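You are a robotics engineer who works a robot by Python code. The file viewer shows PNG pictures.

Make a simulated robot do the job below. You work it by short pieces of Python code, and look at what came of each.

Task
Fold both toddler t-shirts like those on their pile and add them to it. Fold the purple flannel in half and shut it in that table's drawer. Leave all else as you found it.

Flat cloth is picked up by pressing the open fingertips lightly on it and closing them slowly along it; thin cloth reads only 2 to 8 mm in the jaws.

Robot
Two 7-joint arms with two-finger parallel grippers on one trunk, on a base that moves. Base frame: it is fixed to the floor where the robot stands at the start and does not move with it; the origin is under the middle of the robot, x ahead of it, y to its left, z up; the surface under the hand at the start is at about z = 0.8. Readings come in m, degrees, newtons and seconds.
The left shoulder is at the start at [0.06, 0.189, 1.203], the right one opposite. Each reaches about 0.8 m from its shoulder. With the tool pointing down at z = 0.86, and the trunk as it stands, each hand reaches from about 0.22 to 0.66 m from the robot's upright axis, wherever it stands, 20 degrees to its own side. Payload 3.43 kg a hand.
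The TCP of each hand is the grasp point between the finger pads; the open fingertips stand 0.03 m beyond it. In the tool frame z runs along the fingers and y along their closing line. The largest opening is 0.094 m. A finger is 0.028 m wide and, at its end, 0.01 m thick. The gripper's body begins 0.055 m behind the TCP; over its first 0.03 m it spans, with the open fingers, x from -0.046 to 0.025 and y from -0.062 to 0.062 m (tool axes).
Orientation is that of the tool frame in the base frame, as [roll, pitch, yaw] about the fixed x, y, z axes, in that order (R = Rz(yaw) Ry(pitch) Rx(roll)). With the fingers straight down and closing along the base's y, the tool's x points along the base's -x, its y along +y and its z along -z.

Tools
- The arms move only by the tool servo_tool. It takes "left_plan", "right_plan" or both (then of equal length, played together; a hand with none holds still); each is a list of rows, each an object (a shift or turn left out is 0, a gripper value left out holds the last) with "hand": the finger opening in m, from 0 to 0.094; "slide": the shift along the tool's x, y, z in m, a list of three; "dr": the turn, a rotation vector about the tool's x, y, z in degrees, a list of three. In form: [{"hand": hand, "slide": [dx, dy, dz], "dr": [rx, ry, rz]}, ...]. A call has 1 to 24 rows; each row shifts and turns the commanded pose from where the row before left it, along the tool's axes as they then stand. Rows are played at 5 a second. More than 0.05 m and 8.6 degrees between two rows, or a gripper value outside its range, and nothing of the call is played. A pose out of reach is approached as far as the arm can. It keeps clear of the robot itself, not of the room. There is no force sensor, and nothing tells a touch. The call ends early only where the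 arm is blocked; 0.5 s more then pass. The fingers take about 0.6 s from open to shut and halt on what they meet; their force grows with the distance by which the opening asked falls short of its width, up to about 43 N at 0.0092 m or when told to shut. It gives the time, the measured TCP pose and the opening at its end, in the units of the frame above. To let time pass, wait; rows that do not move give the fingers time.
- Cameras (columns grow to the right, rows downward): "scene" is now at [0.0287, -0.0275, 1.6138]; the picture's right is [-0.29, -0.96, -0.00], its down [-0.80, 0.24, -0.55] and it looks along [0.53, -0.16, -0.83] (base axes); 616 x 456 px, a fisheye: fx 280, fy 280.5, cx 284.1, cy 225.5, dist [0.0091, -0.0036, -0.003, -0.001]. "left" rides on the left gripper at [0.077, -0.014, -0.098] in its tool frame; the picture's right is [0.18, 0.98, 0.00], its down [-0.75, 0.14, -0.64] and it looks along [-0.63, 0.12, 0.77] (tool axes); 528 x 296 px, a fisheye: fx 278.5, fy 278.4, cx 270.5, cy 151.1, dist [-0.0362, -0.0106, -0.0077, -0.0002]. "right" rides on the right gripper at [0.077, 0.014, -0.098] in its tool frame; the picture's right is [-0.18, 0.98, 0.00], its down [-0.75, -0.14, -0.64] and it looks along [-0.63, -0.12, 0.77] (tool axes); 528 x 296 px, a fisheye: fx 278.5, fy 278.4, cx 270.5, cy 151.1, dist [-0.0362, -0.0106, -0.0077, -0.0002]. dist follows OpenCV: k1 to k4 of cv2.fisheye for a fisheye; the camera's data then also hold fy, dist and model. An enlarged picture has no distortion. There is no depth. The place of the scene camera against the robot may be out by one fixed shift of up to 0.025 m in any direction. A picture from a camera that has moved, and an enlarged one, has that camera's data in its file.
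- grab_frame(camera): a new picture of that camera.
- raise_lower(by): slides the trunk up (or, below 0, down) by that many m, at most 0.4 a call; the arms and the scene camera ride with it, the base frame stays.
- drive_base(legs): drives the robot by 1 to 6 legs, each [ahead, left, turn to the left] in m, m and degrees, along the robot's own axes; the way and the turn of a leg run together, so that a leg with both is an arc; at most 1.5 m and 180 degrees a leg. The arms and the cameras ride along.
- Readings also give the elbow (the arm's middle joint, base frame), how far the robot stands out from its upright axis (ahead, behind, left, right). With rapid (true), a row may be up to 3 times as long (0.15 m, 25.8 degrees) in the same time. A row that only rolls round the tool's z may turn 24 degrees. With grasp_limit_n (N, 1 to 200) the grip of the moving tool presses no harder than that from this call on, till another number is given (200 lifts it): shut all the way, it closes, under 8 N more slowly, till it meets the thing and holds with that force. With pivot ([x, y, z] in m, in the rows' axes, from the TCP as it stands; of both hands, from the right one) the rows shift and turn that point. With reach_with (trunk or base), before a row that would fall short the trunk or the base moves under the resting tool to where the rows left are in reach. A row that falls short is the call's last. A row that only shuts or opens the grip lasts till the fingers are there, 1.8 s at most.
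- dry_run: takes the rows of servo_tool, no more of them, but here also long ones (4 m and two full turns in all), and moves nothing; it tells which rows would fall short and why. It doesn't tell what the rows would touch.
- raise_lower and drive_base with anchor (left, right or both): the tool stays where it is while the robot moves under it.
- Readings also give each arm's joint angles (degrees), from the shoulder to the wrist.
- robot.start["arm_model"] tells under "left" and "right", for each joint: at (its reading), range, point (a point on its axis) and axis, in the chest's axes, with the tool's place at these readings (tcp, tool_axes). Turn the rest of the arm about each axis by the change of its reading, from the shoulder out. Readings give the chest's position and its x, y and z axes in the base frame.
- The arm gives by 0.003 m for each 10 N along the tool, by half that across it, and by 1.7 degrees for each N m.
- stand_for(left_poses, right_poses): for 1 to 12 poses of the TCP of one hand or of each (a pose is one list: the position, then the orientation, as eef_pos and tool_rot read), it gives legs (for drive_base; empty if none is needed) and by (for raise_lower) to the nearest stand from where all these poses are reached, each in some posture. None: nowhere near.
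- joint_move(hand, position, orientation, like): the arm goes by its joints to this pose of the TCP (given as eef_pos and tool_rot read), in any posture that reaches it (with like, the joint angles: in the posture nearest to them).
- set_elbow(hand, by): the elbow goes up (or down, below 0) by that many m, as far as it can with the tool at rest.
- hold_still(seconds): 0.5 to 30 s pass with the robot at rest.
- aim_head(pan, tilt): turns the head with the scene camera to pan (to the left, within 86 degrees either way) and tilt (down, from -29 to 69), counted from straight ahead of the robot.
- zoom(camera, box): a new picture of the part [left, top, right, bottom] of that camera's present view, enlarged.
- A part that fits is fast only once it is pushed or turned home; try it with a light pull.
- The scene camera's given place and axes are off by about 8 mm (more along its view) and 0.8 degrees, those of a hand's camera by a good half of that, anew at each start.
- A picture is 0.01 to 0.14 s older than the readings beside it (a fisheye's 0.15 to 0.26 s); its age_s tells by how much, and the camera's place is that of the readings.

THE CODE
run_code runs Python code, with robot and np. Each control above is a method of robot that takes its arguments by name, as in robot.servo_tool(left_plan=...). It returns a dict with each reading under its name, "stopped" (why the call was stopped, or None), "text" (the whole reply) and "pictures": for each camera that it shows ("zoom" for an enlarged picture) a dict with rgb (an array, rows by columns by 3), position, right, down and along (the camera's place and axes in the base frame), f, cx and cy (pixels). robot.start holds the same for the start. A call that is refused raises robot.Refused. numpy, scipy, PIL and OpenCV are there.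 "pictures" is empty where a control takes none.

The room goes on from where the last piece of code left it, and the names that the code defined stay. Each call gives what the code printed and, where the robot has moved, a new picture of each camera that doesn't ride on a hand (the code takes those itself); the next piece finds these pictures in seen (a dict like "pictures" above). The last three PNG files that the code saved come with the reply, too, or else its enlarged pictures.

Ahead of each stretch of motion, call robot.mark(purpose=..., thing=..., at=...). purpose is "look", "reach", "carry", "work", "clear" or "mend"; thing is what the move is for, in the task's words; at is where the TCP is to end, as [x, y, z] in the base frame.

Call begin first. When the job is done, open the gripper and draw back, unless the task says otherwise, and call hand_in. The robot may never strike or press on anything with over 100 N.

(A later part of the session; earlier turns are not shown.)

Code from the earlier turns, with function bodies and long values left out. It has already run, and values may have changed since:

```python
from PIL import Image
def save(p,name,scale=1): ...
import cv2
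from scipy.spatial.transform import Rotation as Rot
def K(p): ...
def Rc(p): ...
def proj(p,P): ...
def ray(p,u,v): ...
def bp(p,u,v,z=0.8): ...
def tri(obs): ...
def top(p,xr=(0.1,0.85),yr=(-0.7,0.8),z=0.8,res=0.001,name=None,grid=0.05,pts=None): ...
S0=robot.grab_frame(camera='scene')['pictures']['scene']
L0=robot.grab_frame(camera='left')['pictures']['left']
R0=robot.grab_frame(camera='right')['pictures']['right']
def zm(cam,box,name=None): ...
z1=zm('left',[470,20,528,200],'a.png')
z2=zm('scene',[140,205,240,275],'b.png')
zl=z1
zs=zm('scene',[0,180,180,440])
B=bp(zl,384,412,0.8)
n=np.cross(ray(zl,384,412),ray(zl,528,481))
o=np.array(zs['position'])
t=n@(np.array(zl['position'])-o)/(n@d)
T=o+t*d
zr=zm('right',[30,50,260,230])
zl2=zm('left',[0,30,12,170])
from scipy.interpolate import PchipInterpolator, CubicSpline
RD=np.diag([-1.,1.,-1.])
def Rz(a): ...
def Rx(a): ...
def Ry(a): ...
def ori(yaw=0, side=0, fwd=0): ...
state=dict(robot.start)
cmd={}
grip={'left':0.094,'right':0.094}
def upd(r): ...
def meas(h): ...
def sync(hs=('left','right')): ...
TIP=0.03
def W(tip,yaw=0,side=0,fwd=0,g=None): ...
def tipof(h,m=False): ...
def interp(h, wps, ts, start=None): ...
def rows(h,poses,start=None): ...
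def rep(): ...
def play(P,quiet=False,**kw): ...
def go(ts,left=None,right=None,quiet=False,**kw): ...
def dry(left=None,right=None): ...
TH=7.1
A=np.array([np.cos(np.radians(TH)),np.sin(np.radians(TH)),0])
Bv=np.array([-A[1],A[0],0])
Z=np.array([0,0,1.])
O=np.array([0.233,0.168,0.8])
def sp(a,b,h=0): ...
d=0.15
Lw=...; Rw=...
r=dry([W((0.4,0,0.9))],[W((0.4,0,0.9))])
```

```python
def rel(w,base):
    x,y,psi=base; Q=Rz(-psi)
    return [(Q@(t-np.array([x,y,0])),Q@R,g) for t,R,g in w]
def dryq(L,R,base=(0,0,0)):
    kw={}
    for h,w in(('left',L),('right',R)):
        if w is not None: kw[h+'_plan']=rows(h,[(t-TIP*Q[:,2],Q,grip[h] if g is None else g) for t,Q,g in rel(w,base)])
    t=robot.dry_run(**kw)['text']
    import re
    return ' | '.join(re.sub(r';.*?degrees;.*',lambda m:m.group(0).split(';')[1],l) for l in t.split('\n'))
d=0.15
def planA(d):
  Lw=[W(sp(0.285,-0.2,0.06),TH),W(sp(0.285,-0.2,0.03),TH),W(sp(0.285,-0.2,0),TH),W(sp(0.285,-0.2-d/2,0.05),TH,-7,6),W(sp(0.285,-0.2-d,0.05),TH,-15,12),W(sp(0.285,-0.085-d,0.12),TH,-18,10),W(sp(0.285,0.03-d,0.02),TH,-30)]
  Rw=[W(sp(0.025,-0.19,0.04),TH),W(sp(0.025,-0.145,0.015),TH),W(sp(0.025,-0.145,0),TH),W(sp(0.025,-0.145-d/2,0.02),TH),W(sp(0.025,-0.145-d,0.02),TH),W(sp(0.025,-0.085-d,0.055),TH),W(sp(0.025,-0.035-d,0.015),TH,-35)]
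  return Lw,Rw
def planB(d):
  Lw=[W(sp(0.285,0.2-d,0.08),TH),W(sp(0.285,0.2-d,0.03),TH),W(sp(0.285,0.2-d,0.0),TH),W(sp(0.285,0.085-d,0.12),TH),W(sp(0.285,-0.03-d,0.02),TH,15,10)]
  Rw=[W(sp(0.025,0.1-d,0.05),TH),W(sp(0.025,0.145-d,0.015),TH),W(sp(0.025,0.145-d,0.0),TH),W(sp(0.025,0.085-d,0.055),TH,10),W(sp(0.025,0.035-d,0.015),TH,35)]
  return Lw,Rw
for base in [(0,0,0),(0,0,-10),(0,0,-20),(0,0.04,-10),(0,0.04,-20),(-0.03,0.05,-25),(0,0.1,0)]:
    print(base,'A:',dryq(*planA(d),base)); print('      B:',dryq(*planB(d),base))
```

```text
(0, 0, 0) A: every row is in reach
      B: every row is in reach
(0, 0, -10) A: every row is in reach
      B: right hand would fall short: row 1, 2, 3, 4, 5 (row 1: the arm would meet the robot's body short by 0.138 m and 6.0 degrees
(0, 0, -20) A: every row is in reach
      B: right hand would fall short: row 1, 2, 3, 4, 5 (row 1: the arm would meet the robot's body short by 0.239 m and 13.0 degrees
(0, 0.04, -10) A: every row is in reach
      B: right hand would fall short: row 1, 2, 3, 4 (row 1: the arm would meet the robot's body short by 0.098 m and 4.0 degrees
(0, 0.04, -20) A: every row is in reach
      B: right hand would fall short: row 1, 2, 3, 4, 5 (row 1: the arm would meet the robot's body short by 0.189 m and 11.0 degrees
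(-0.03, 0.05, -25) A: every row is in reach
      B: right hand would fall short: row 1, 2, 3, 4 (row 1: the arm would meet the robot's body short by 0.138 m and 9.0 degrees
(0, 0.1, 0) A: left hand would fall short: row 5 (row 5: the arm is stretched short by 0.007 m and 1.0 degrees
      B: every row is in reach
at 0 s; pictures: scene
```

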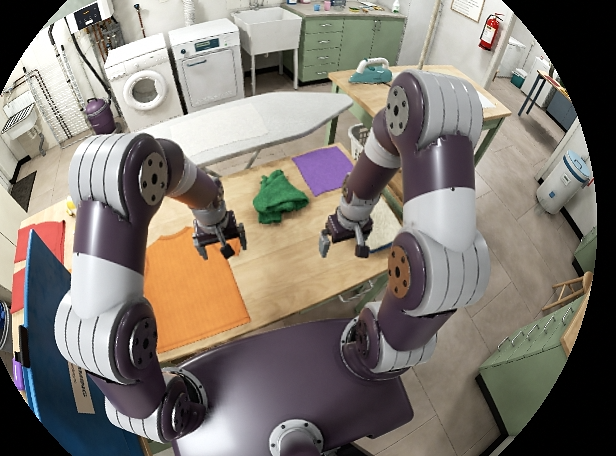

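```python
PICS=[]
def snap(cams=('left','right'),sc=2,names=None):
    out={}
    for c in cams:
        p=robot.grab_frame(camera=c)['pictures'][c]; out[c]=p
        PICS.append((c,p,meas(c) if c!='scene' else None))
        if sc: save(p,c+'.png',sc)
    return out
PICS+= [('left',L0,meas('left')),('right',R0,meas('right')),('scene',S0,None)]
def mark(purpose,thing,tip): robot.mark(purpose=purpose,thing=thing,at=[float(tip[0]),float(tip[1]),float(tip[2])+TIP])
def drygo(ts,left=None,right=None):
    kw={}
    for h,w in(('left',left),('right',right)):
        if w is not None:
            P=interp(h,w,ts[h] if isinstance(ts,dict) else ts)
            if len(P)>24: P=[P[i] for i in np.linspace(0,len(P)-1,24).round().astype(int)]
            kw[h+'_plan']=rows(h,P)
    t=robot.dry_run(**kw)['text']; print(t); return 'every row is in reach' in t
Lw=[W(sp(0.285,-0.2,0.04),TH,g=0.06)]; Rw=[W(sp(0.028,-0.16,0.035),TH,g=0.05)]
if drygo([10],Lw,Rw):
    mark('reach','orange toddler t-shirt',sp(0.285,-0.2,0))
    r=go([10],Lw,Rw); print(r['text']); P1=snap()
```

```text
every row is in reach
left tip [0.5399 0.0047 0.8396] err mm [-0.7 -0.2 -0.4] rot err [ 0.2 -0.2 -0.2] w 0.06 q [-21.1, 73.4, -2.4, 69.7, -0.3, 39.1, 28.3]
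right tip [0.2804 0.0125 0.8358] err mm [ 0.  -0.1  0.8] rot err [-0.1  0.4  0. ] w 0.0503 q [-42.6, 30.5, 46.4, 98.9, -0.2, 4.5, 35.8]
t: 3.2
left_eef_pos: [0.5398, 0.0046, 0.8696]
left_tool_rot: [179.8, 0.2, -173.1]
left_grip_width: 0.06
left_joint angles: [-21.1, 73.4, -2.4, 69.7, -0.3, 39.1, 28.3]
left_elbow: [0.3516, 0.0742, 1.2623]
right_eef_pos: [0.2806, 0.0126, 0.8658]
right_tool_rot: [-179.9, -0.4, -172.9]
right_grip_width: 0.0503
right_joint angles: [-42.6, 30.5, 46.4, 98.9, -0.2, 4.5, 35.8]
right_elbow: [0.2388, -0.0222, 1.338]
left joints allow a turn about the tool's z of: [200.0, -140.0]
right joints allow a turn about the tool's z of: [300.0, -360.0]
trunk travel left (down, up): [-0.775, 0.215]
robot x, y, heading: [-0.0019, -0.0034, -0.2]
stands out: [0.591, 0.23, 0.274, 0.281]
chest position: [0.0016, -0.0004, 1.1984]
chest axes: [[1.0, 0.0, -0.0019], [0.0, 1.0, -0.0001], [0.0019, 0.0001, 1.0]]
head pan, tilt: [-17.0, 56.3]
at 3 s; pictures: scene, left.png, right.png
```

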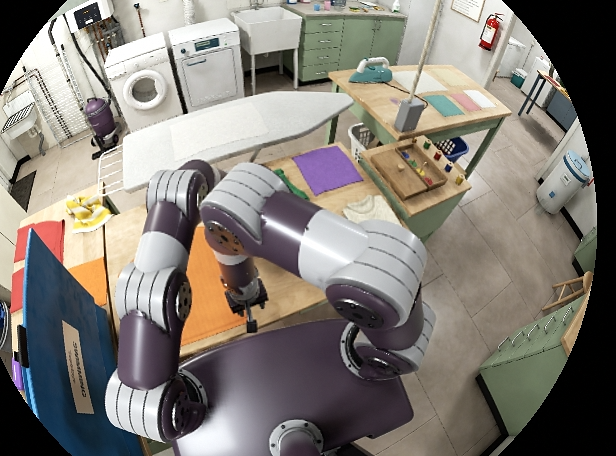

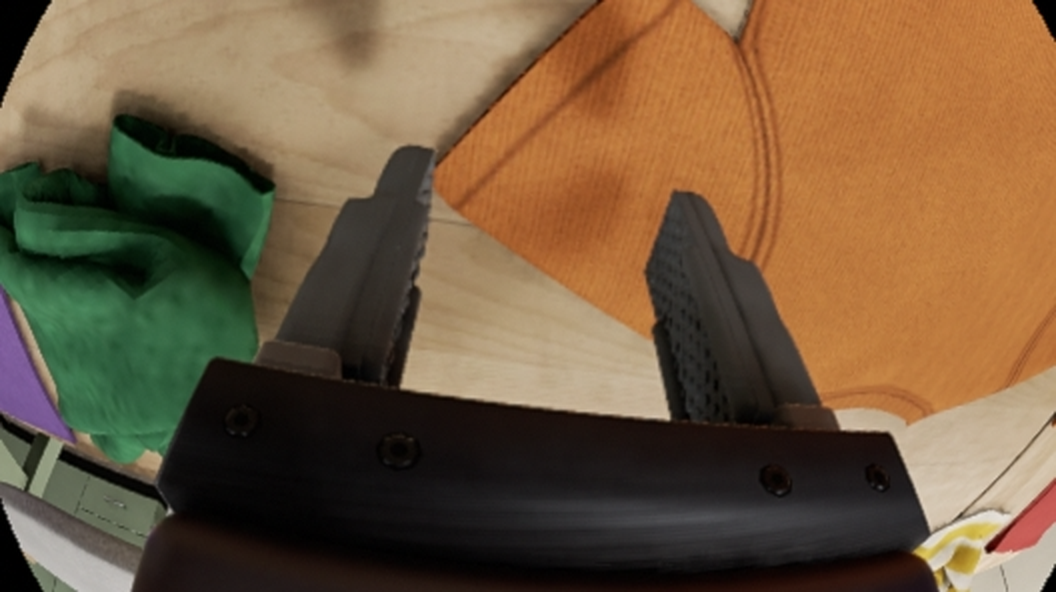

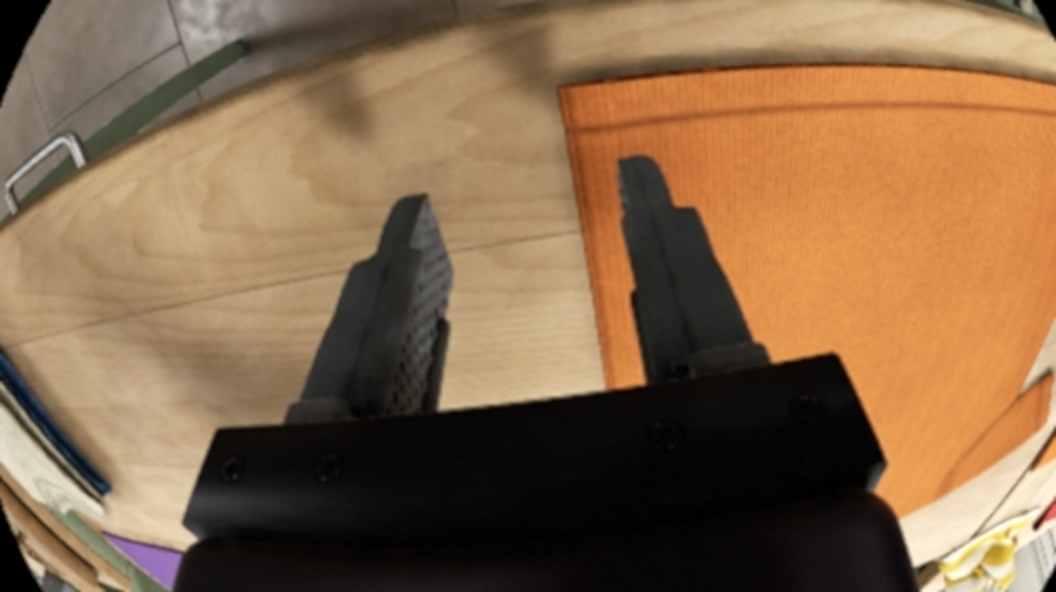

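```python
def match(pa,pb,xr,yr,z=0.8,res=0.0007):
    ia=top(pa,xr,yr,z,res); ib=top(pb,xr,yr,z,res)
    cl=cv2.createCLAHE(3.0,(8,8))
    ga,gb=[cl.apply(cv2.GaussianBlur(cv2.cvtColor(i,cv2.COLOR_RGB2GRAY),(0,0),1)) for i in(ia,ib)]
    s=cv2.SIFT_create(contrastThreshold=0.01); ka,da=s.detectAndCompute(ga,None); kb,db=s.detectAndCompute(gb,None)
    out=[]
    for m,n in cv2.BFMatcher().knnMatch(da,db,2):
        a=np.array(ka[m.queryIdx].pt);b=np.array(kb[m.trainIdx].pt)
        if m.distance<0.8*n.distance and np.linalg.norm(a-b)*res<0.03:
            out.append([[xr[1]-a[1]*res,yr[1]-a[0]*res,z],[xr[1]-b[1]*res,yr[1]-b[0]*res,z]])
    return np.array(out)
def fingers(h,m=True):
    p,R=meas(h); w=state[h+'_grip_width']; out=[]
    for s in(-1,1):
        out.append([p+R@np.array([x,s*y,TIP]) for x,y in[(0.014,w/2),(-0.014,w/2),(-0.014,w/2+0.01),(0.014,w/2+0.01)]])
    return np.array(out)
for h in('left','right'):
    p=P1[h]; im=cv2.resize(p['rgb'],None,fx=2.5,fy=2.5,interpolation=cv2.INTER_CUBIC)
    for f in fingers(h):
        cv2.polylines(im,[np.int32((proj(p,f)+0.5)*2.5)],True,(255,0,0),1)
        g=f.copy(); g[:,2]=0.8
        cv2.polylines(im,[np.int32((proj(p,g)+0.5)*2.5)],True,(0,0,255),1)
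    Image.fromarray(im).save(h+'.png')
print('slRup',tri([(L0,198,133.5),(P1['left'],215,87)]))
print('pitR',tri([(L0,269,90),(P1['left'],369,20)]))
print('hemR',tri([(zl,81,142),(P1['right'],279,43)]), bp(P1['right'],279,43))
print('neckR',tri([(L0,325,191),(P1['left'],411,200)]))
print('neckL',bp(P1['left'],453,212))
zp=zm('scene',[325,175,415,245],'a.png')
```

```text
slRup (array([ 0.55002771, -0.02730004,  0.81585782]), [np.float64(0.0008863594597092455), np.float64(0.0008869003458145146)])
pitR (array([0.48017336, 0.05015166, 0.80569656]), [np.float64(0.0013485554510864971), np.float64(0.00134863281546604)])
hemR (array([0.25233617, 0.02222079, 0.80572721]), [np.float64(0.0024870987601408817), np.float64(0.0024871304679950123)]) [0.25418024 0.0197895  0.8       ]
neckR (array([0.59549608, 0.15020317, 0.83611393]), [np.float64(0.005045916306450031), np.float64(0.0050460627468827575)])
neckL [0.62881862 0.27719093 0.8       ]
at 3 s; pictures: left.png, right.png, a.png
```

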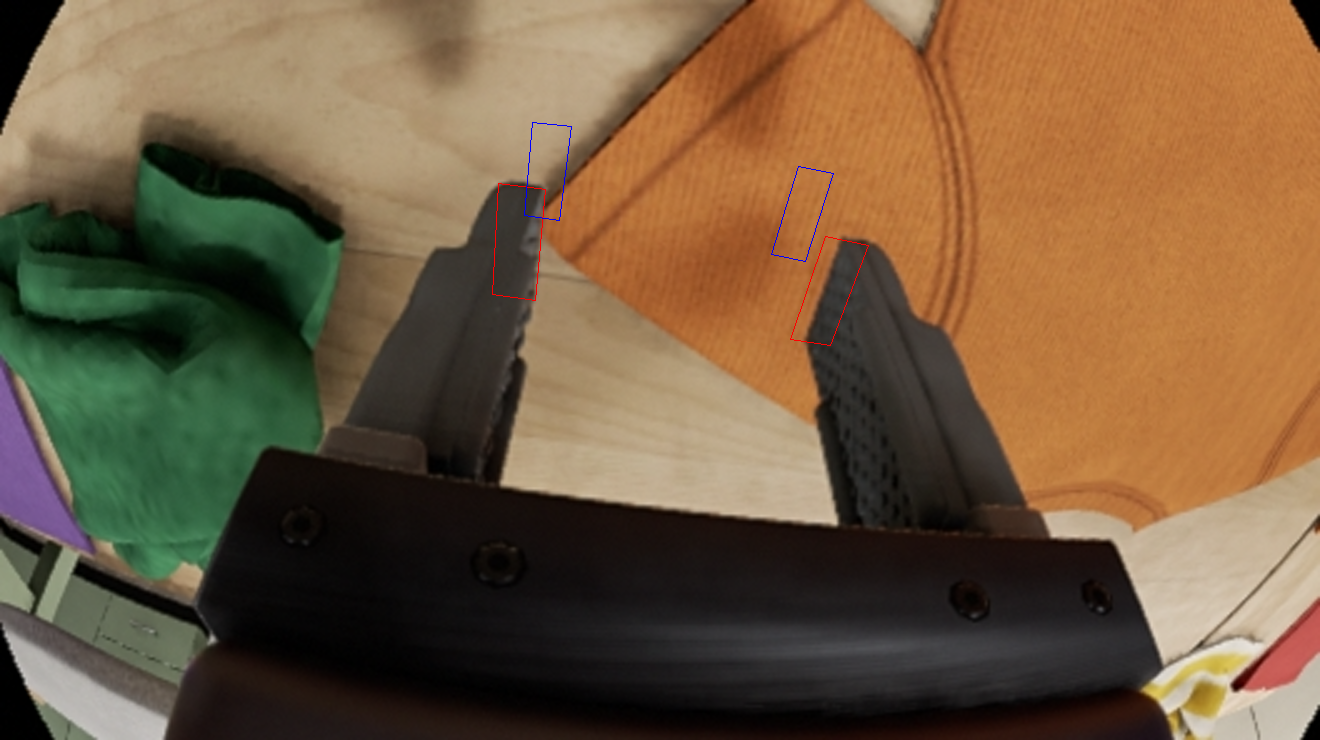

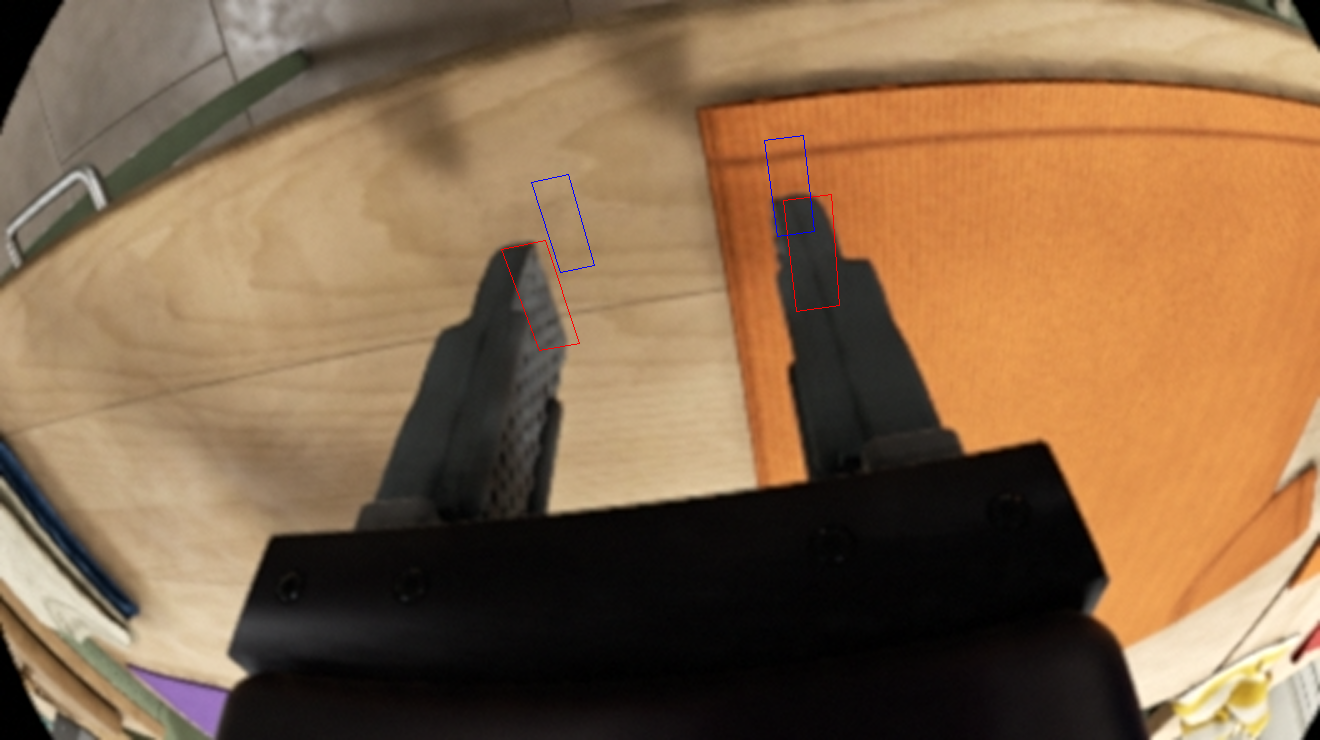

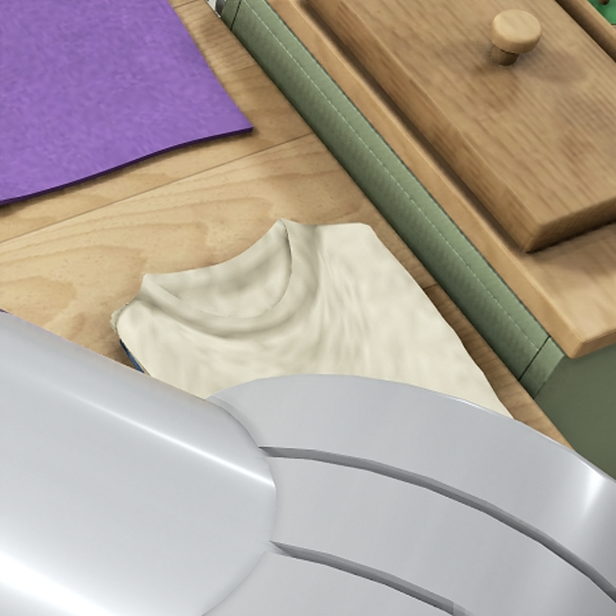

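```python
Lw=[W(sp(0.28,-0.187,0.018),TH),W(sp(0.28,-0.187,0.001),TH)]; Rw=[W(sp(0.026,-0.141,0.018),TH),W(sp(0.026,-0.141,0.001),TH)]
if drygo([3,6],Lw,Rw):
    r=go([3,6],Lw,Rw); print(r['chest position']); P2=snap()
```

```text
every row is in reach
left tip [0.5327 0.0165 0.8029] err mm [-1.4 -0.6  1.9] rot err [ 0.1 -0.2 -0.2] w 0.06 q [-20.0, 76.8, -0.6, 68.6, -0.2, 34.9, 27.1]
right tip [0.2753 0.0311 0.8022] err mm [-0.8 -0.1  1.2] rot err [-0.1  0.3 -0.1] w 0.0503 q [-45.8, 37.8, 46.4, 92.6, 0.5, 3.3, 38.3]
[0.0015, 0.0016, 1.1987]
at 5 s; pictures: scene, left.png, right.png
```

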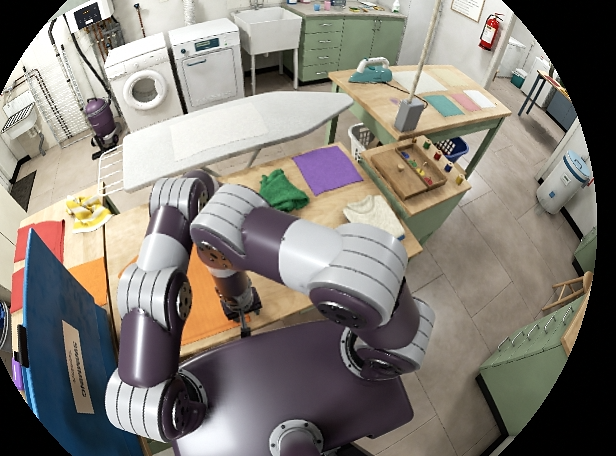

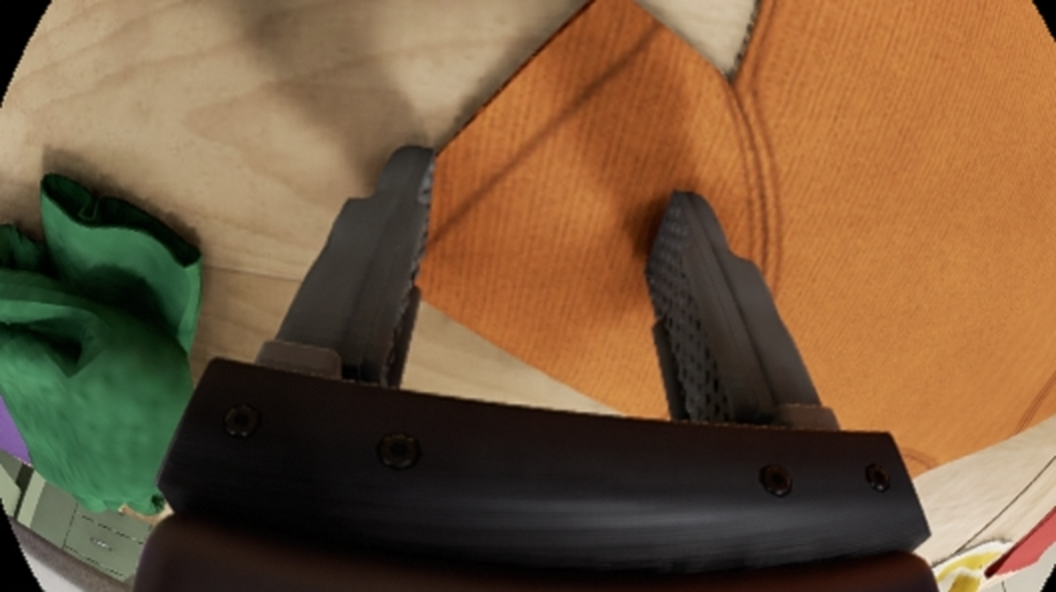

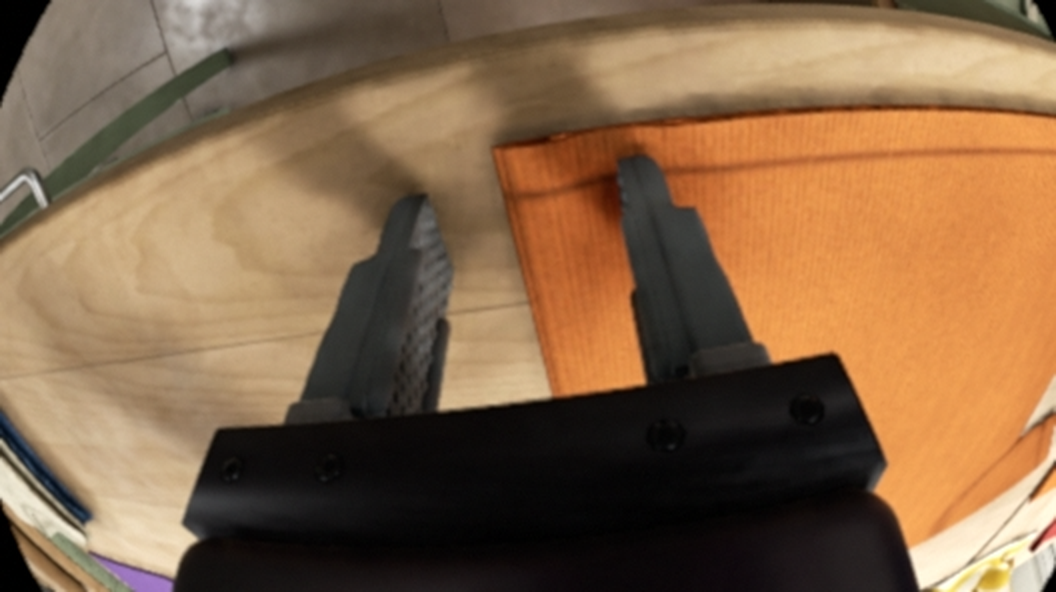

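```python
Lw=[W(sp(0.28,-0.187,0.001),TH,g=0.06),W(sp(0.28,-0.187,0.001),TH,g=0.0),W(sp(0.28,-0.187,0.001),TH,g=0.0)]
Rw=[W(sp(0.026,-0.141,-0.0008),TH,g=0.05),W(sp(0.026,-0.141,-0.0008),TH,g=0.0),W(sp(0.026,-0.141,-0.0008),TH,g=0.0)]
r=go([1,9,10],Lw,Rw); P3=snap()
zm('right',[210,50,330,170],'a.png');
```

```text
left tip [0.5322 0.0176 0.8032] err mm [-1.7  0.6  2.2] rot err [ 0.1  0.1 -0.3] w 0.0037 q [-20.0, 77.2, -0.8, 68.0, 0.1, 35.7, 26.7]
right tip [0.2757 0.0317 0.8019] err mm [-0.6  0.2  2.7] rot err [ 0.3 -0.2  0. ] w 0.0036 q [-45.8, 37.6, 46.6, 93.0, 1.1, 2.3, 37.7]
at 14 s; pictures: scene, left.png, right.png, a.png
```

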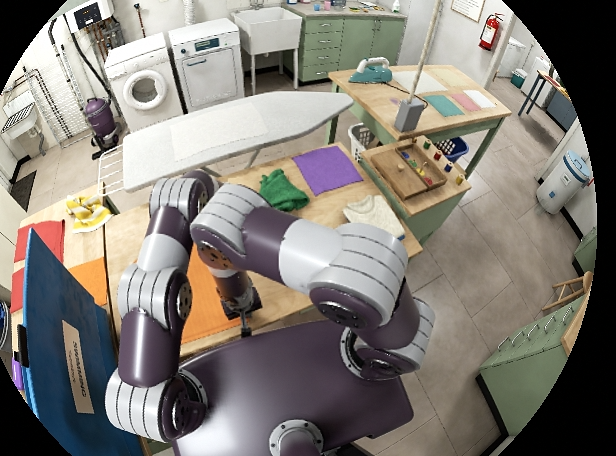

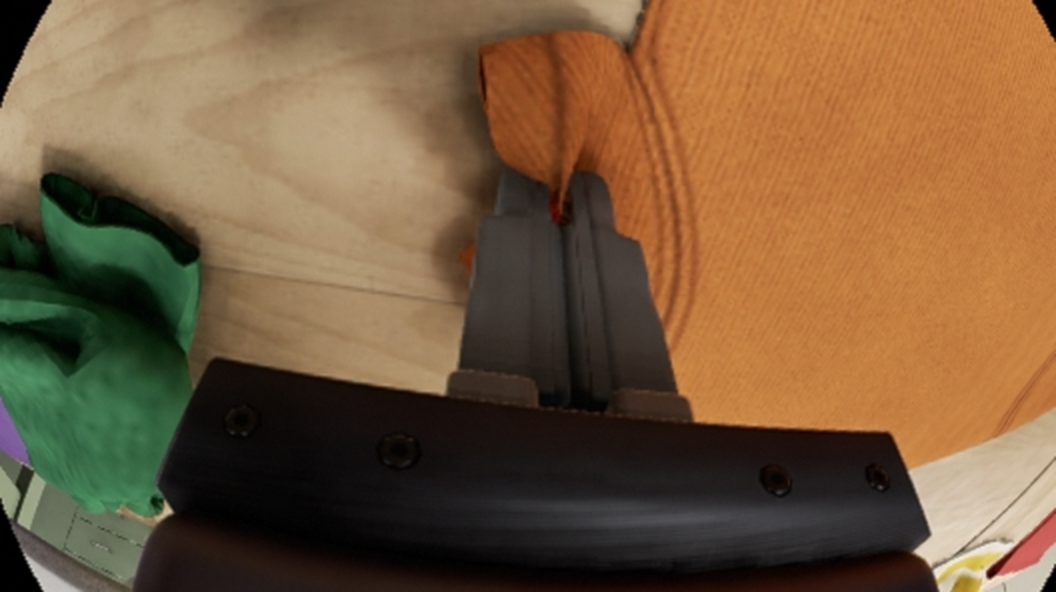

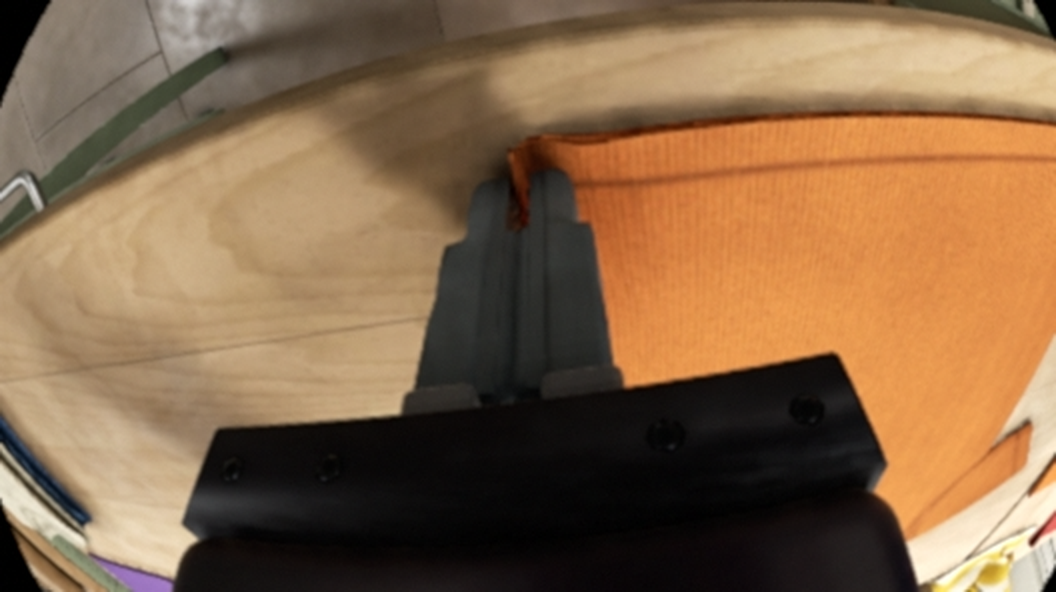

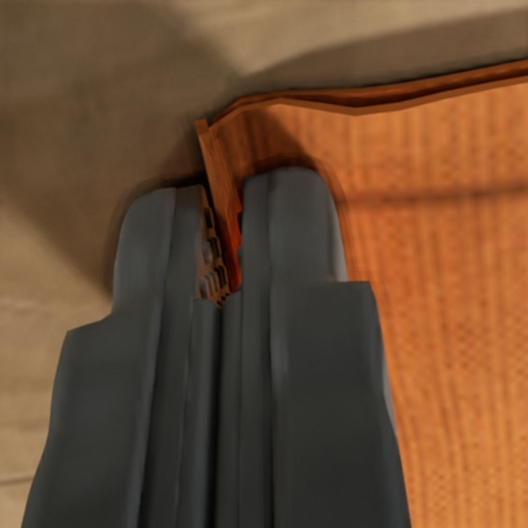

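```python
d=0.16
Lw=[W(sp(0.28,-0.2,0.02),TH),W(sp(0.28,-0.157-d+0.007,0.035),TH,-5,5)]
Rw=[W(sp(0.028,-0.153,0.012),TH),W(sp(0.028,-0.116-d+0.003,0.016),TH)]
if drygo([3,10],Lw,Rw):
    mark('work','orange toddler t-shirt',Lw[-1][0])
    r=go([3,10],Lw,Rw); P4=snap()
    zq=zm('left',[380,0,528,200]); top(zq,(0.15,0.75),(-0.25,0.45),z=0.805,res=0.0008,name='a.png')
```

```text
every row is in reach
left tip [ 0.5487 -0.1042  0.836 ] err mm [-0.6  0.9  1. ] rot err [-0.1 -0.1 -0.2] w 0.0037 q [-30.7, 81.2, -6.8, 59.2, 1.4, 39.1, 36.7]
right tip [ 0.2939 -0.099   0.8177] err mm [-0.6  0.4  1.7] rot err [-0. -0. -0.] w 0.0036 q [-21.2, 18.6, 67.7, 93.3, -8.6, 0.4, 22.7]
at 17 s; pictures: scene, left.png, right.png, a.png
```

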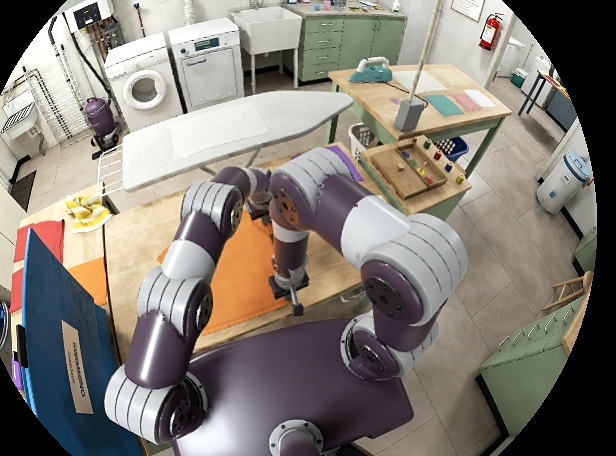

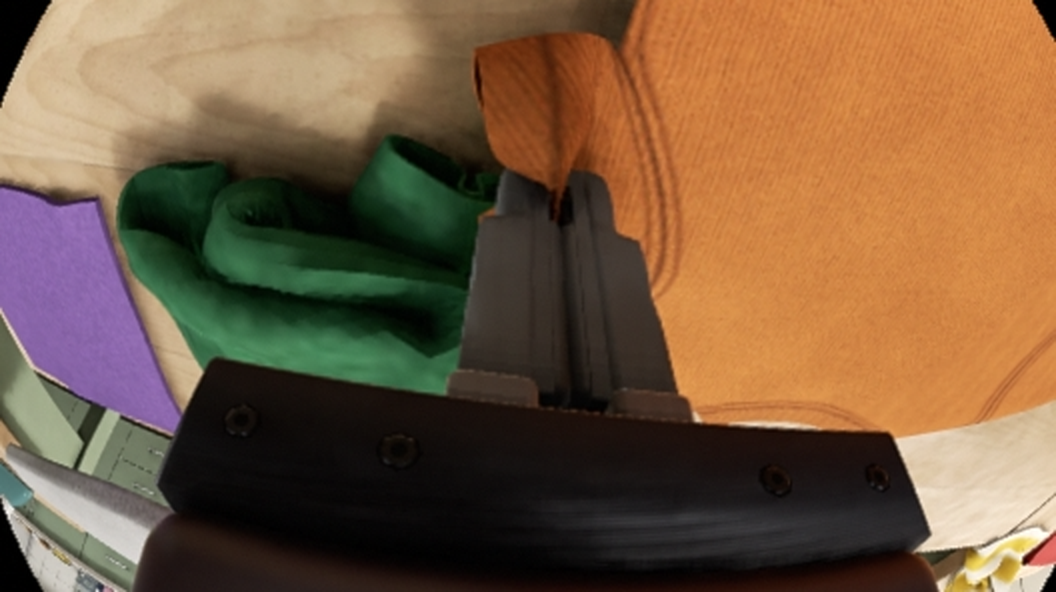

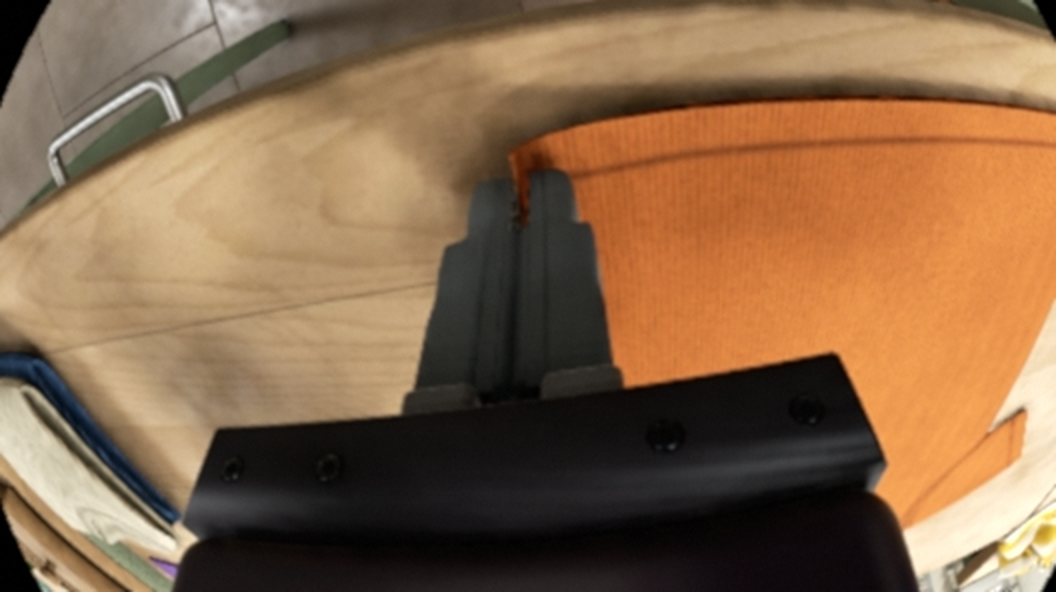

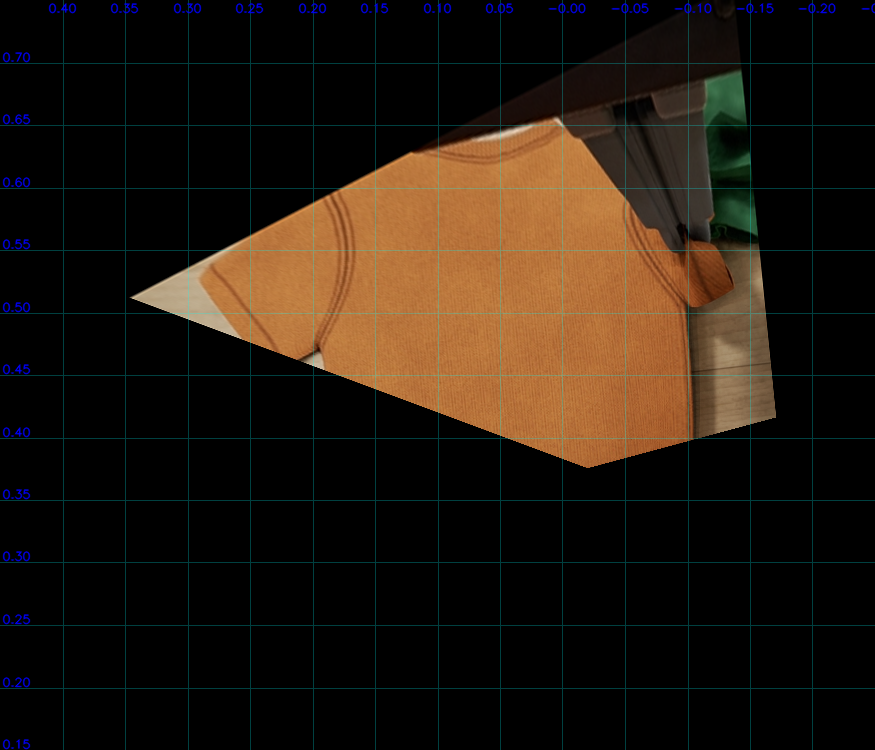

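```python
bf=-0.238
def arcw(a,bf,sgn,r,angs,tilts,h0=0.005,fw=0,yaw=None):
    # sgn=+1: fold toward +b
    return [W(sp(a,bf-sgn*r*np.cos(np.radians(t)),h0+r*np.sin(np.radians(t))),TH if yaw is None else yaw,-sgn*s,fw) for t,s in zip(angs,tilts)]
Lw=arcw(0.28,bf,1,0.077,[55,90,125,160],[8,14,24,35],fw=3)
Rw=arcw(0.028,bf,1,0.038,[50,85,115,145],[5,15,27,38])
ts=[3,6,9,13]
if drygo(ts,Lw,Rw):
    r=go(ts,Lw,Rw); P5=snap()
    zm('right',[170,0,370,150],'a.png')
```

```text
every row is in reach
left tip [0.5296 0.0394 0.8319] err mm [-1.6  1.1  0.6] rot err [ 0.1 -0.  -0.2] w 0.0036 q [-2.5, 64.7, 13.0, 80.2, 72.6, 35.4, -55.6]
right tip [ 0.2862 -0.0329  0.8279] err mm [-0.2  0.9  1.2] rot err [ 0.1 -0.2 -0.2] w 0.0033 q [-55.4, 35.3, 67.1, 58.1, -30.6, 53.8, 74.4]
at 22 s; pictures: scene, left.png, right.png, a.png
```

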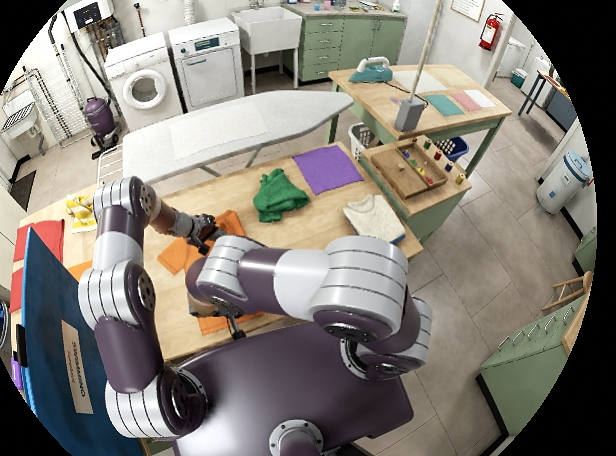

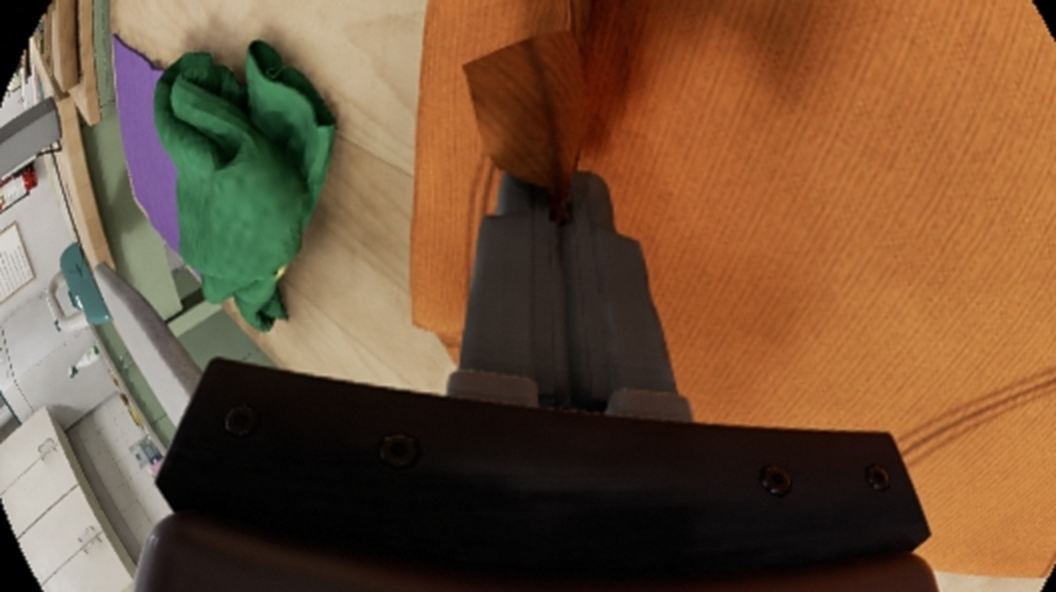

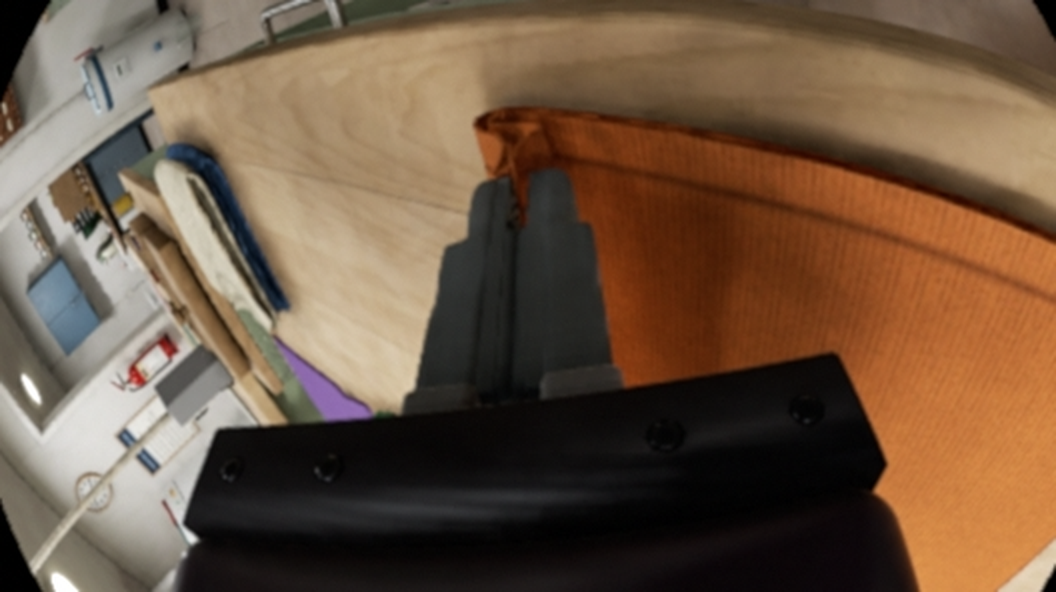

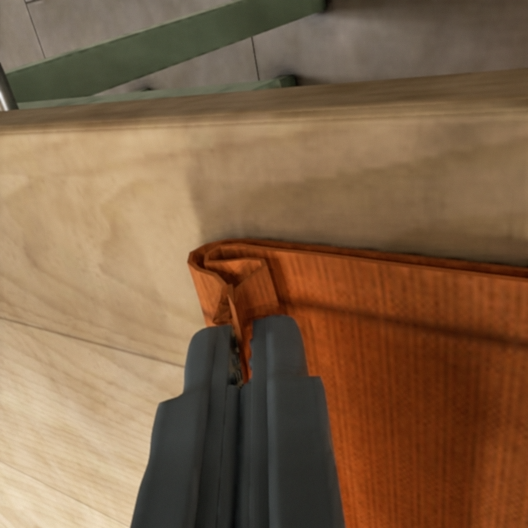

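```python
def sf(P): 
    v=np.array(P)-O; return np.array([v@A,v@Bv,v[2]]).round(4)
def topS(p,ar=(-0.05,0.45),br=(-0.45,0.15),h=0.008,res=0.0007,name='a.png',grid=0.05,ret=False):
    # rectified view in the table-aligned frame
    ps=p if isinstance(p,list) else [p]
    a=np.arange(ar[1],ar[0],-res); b=np.arange(br[1],br[0],-res); Aa,Bb=np.meshgrid(a,b,indexing='ij')
    P=O+Aa.reshape(-1,1)*A+Bb.reshape(-1,1)*Bv+h*Z
    o=np.zeros(Aa.shape+(3,),np.uint8); done=np.zeros(Aa.shape,bool)
    for q in ps:
        uv=proj(q,P).astype(np.float32); u=uv[:,0].reshape(Aa.shape); v=uv[:,1].reshape(Aa.shape)
        im=cv2.remap(np.ascontiguousarray(q['rgb']),u,v,cv2.INTER_CUBIC)
        ok=(u>=1)&(v>=1)&(u<q['rgb'].shape[1]-2)&(v<q['rgb'].shape[0]-2)&~done
        o[ok]=im[ok]; done|=ok
    if ret: return o
    g=o.copy()
    xs=np.arange(np.ceil(ar[0]/grid)*grid,ar[1],grid); ys=np.arange(np.ceil(br[0]/grid)*grid,br[1],grid)
    for x in xs: r_=int(round((ar[1]-x)/res)); cv2.line(g,(0,r_),(o.shape[1],r_),(0,255,255),1)
    for y in ys: c_=int(round((br[1]-y)/res)); cv2.line(g,(c_,0),(c_,o.shape[0]),(0,255,255),1)
    o=cv2.addWeighted(o,0.7,g,0.3,0)
    for x in xs: r_=int(round((ar[1]-x)/res)); cv2.putText(o,'%.2f'%x,(2,r_-2),0,0.4,(0,80,255),1,cv2.LINE_AA)
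    for y in ys: c_=int(round((br[1]-y)/res)); cv2.putText(o,'%.2f'%y,(c_-15,12),0,0.4,(0,80,255),1,cv2.LINE_AA)
    Image.fromarray(o).save(name)
def wide(h):
    return [zm(h,b) for b in ([120,0,400,200],[0,0,200,150],[330,0,528,150],[0,120,200,296],[330,120,528,296])]
topS(wide('left'),name='a.png'); topS(wide('right'),name='b.png')
```

```text
at 22 s; pictures: a.png, b.png
```

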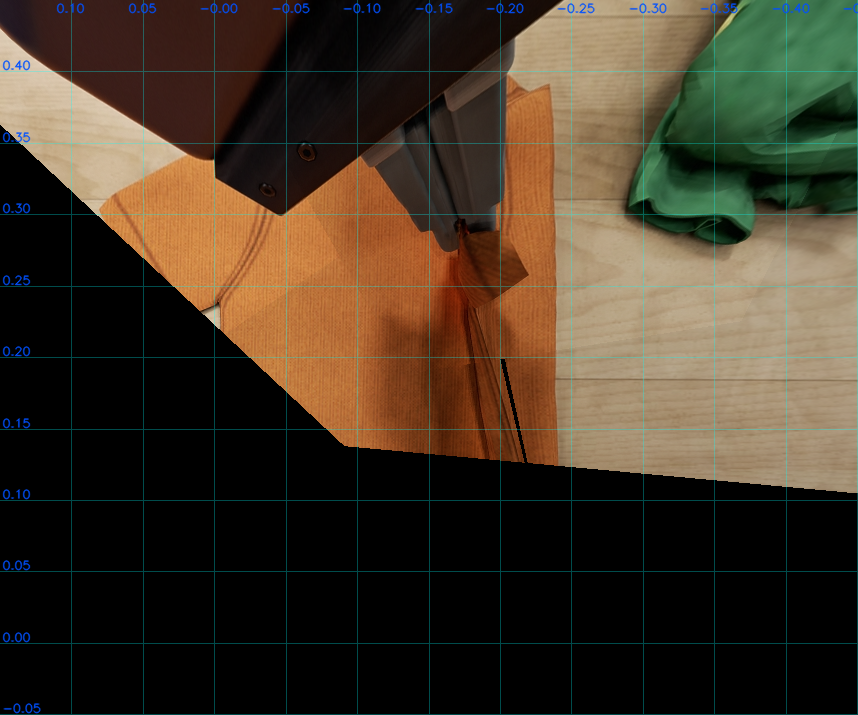

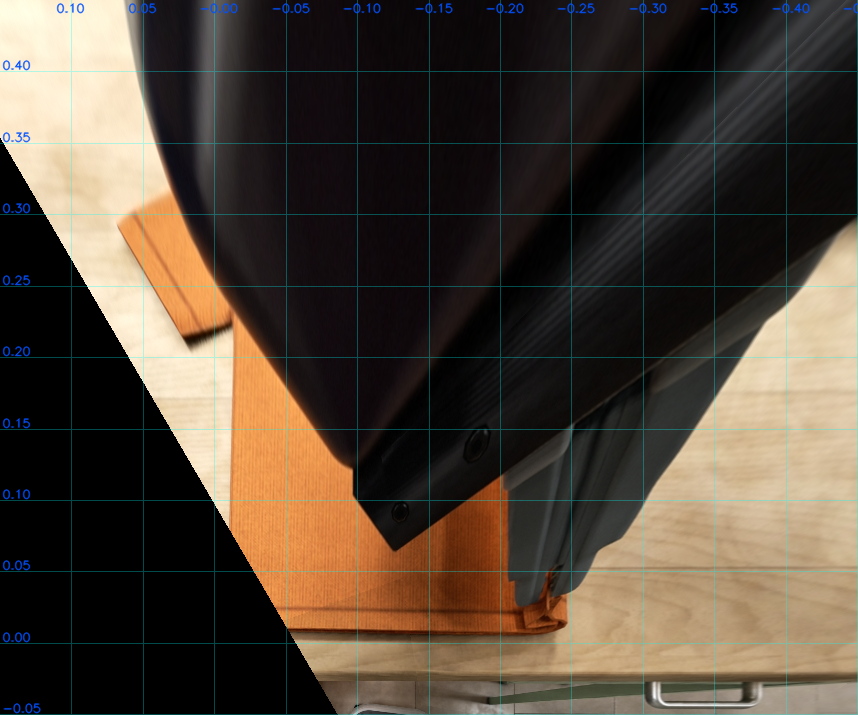

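```python
Lw=[W(sp(0.28,-0.163,0.031),TH,-35,3,g=0.022),W(sp(0.28,-0.11,0.028),TH,-28,2),W(sp(0.283,0.028,0.05),TH,0,0,g=0.06)]
Rw=[W(sp(0.028,-0.204,0.028),TH,-38,g=0.022),W(sp(0.028,-0.16,0.033),TH,-28),W(sp(0.032,-0.03,0.035),TH,0,g=0.05)]
ts=[2,5,12]
if drygo(ts,Lw,Rw):
    mark('reach','orange toddler t-shirt',sp(0.283,0.028,0))
    r=go(ts,Lw,Rw); P6=snap(sc=0)
    topS(wide('left'),name='a.png'); topS(wide('right'),name='b.png'); save(P6['right'],'c.png',2)
```

```text
every row is in reach
left tip [0.51   0.2312 0.8486] err mm [-0.3  0.5 -1.4] rot err [-0.1  0.2  0. ] w 0.0597 q [5.3, 59.5, 8.3, 85.2, 0.0, 27.1, 1.8]
right tip [0.2697 0.1429 0.837 ] err mm [1.1 0.8 2. ] rot err [-0.2 -0.2 -0. ] w 0.0502 q [-58.1, 31.5, 59.3, 63.4, -0.7, 25.6, 51.7]
at 30 s; pictures: scene, a.png, b.png, c.png
```

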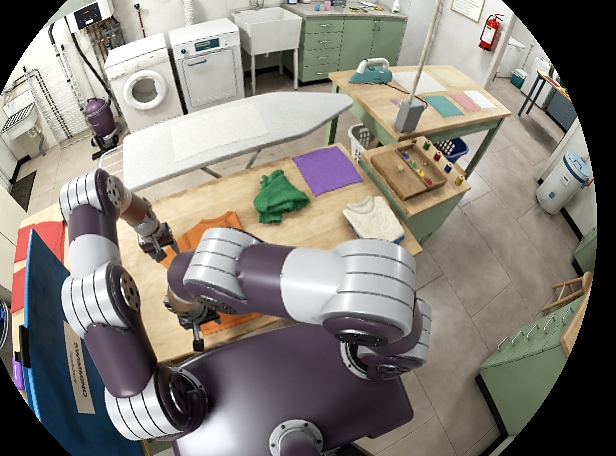

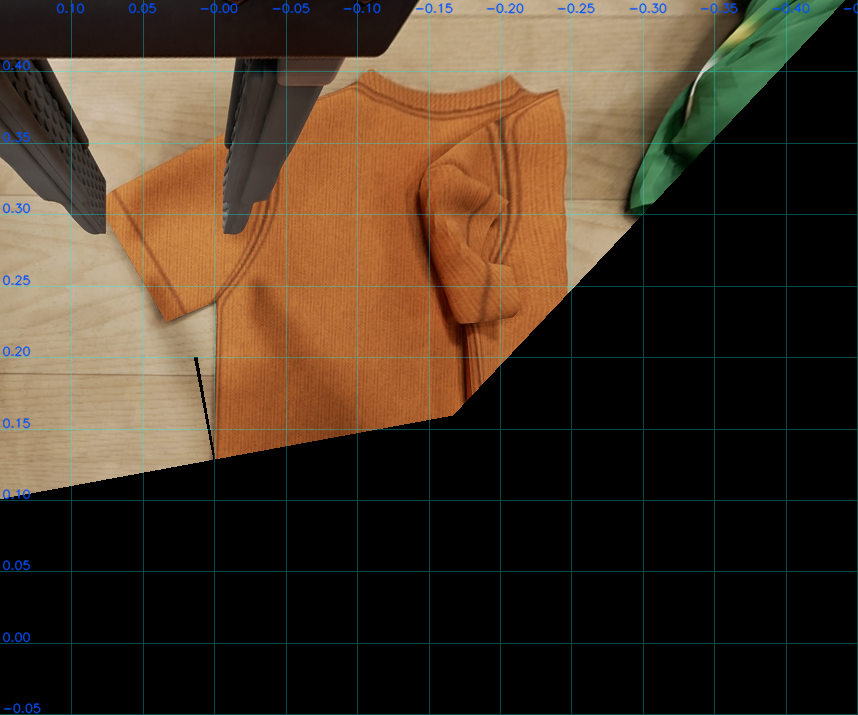

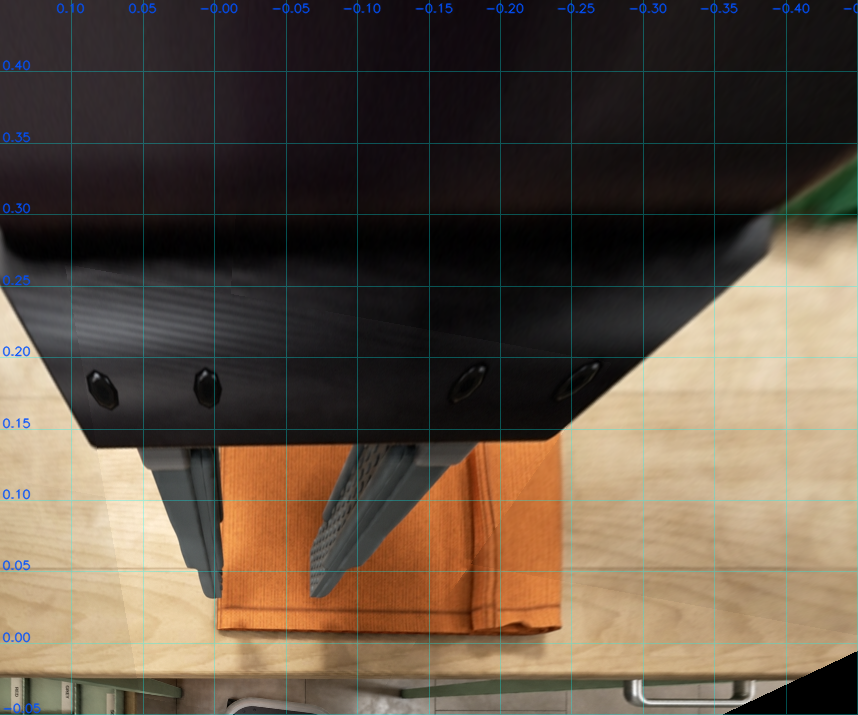

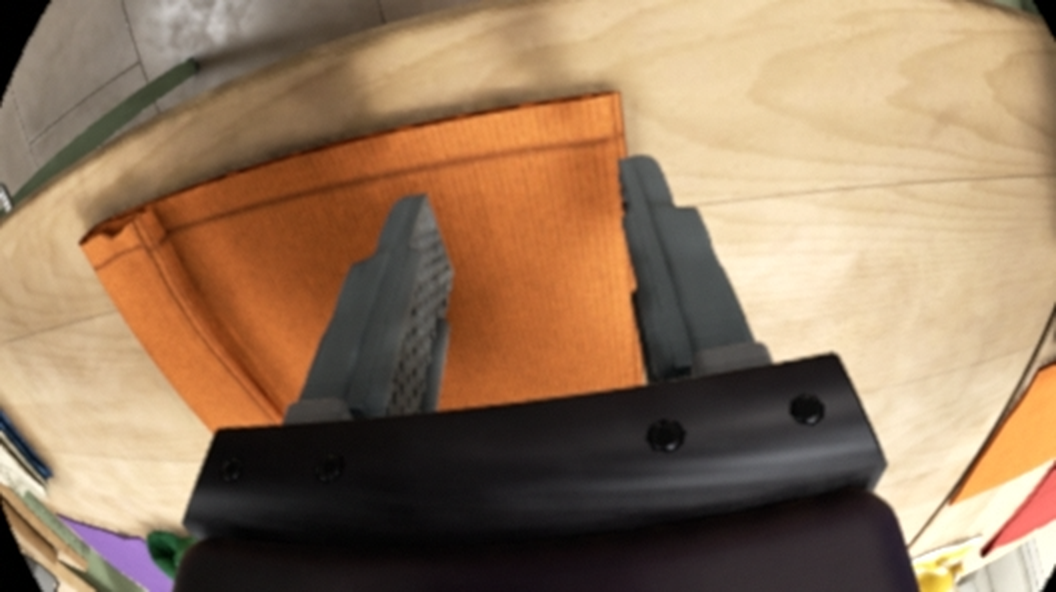

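```python
p=P6['left']; u,v=proj(p,sp(0.28,-0.18,0.015))[0]; print(u,v)
zm('left',[int(max(u-55,0)),int(max(v-55,0)),int(u+55),int(v+55)],'a.png')
zm('scene',[330,180,420,260],'b.png');
```

```text
28.91565381194863 61.38294790822155
at 30 s; pictures: a.png, b.png
```

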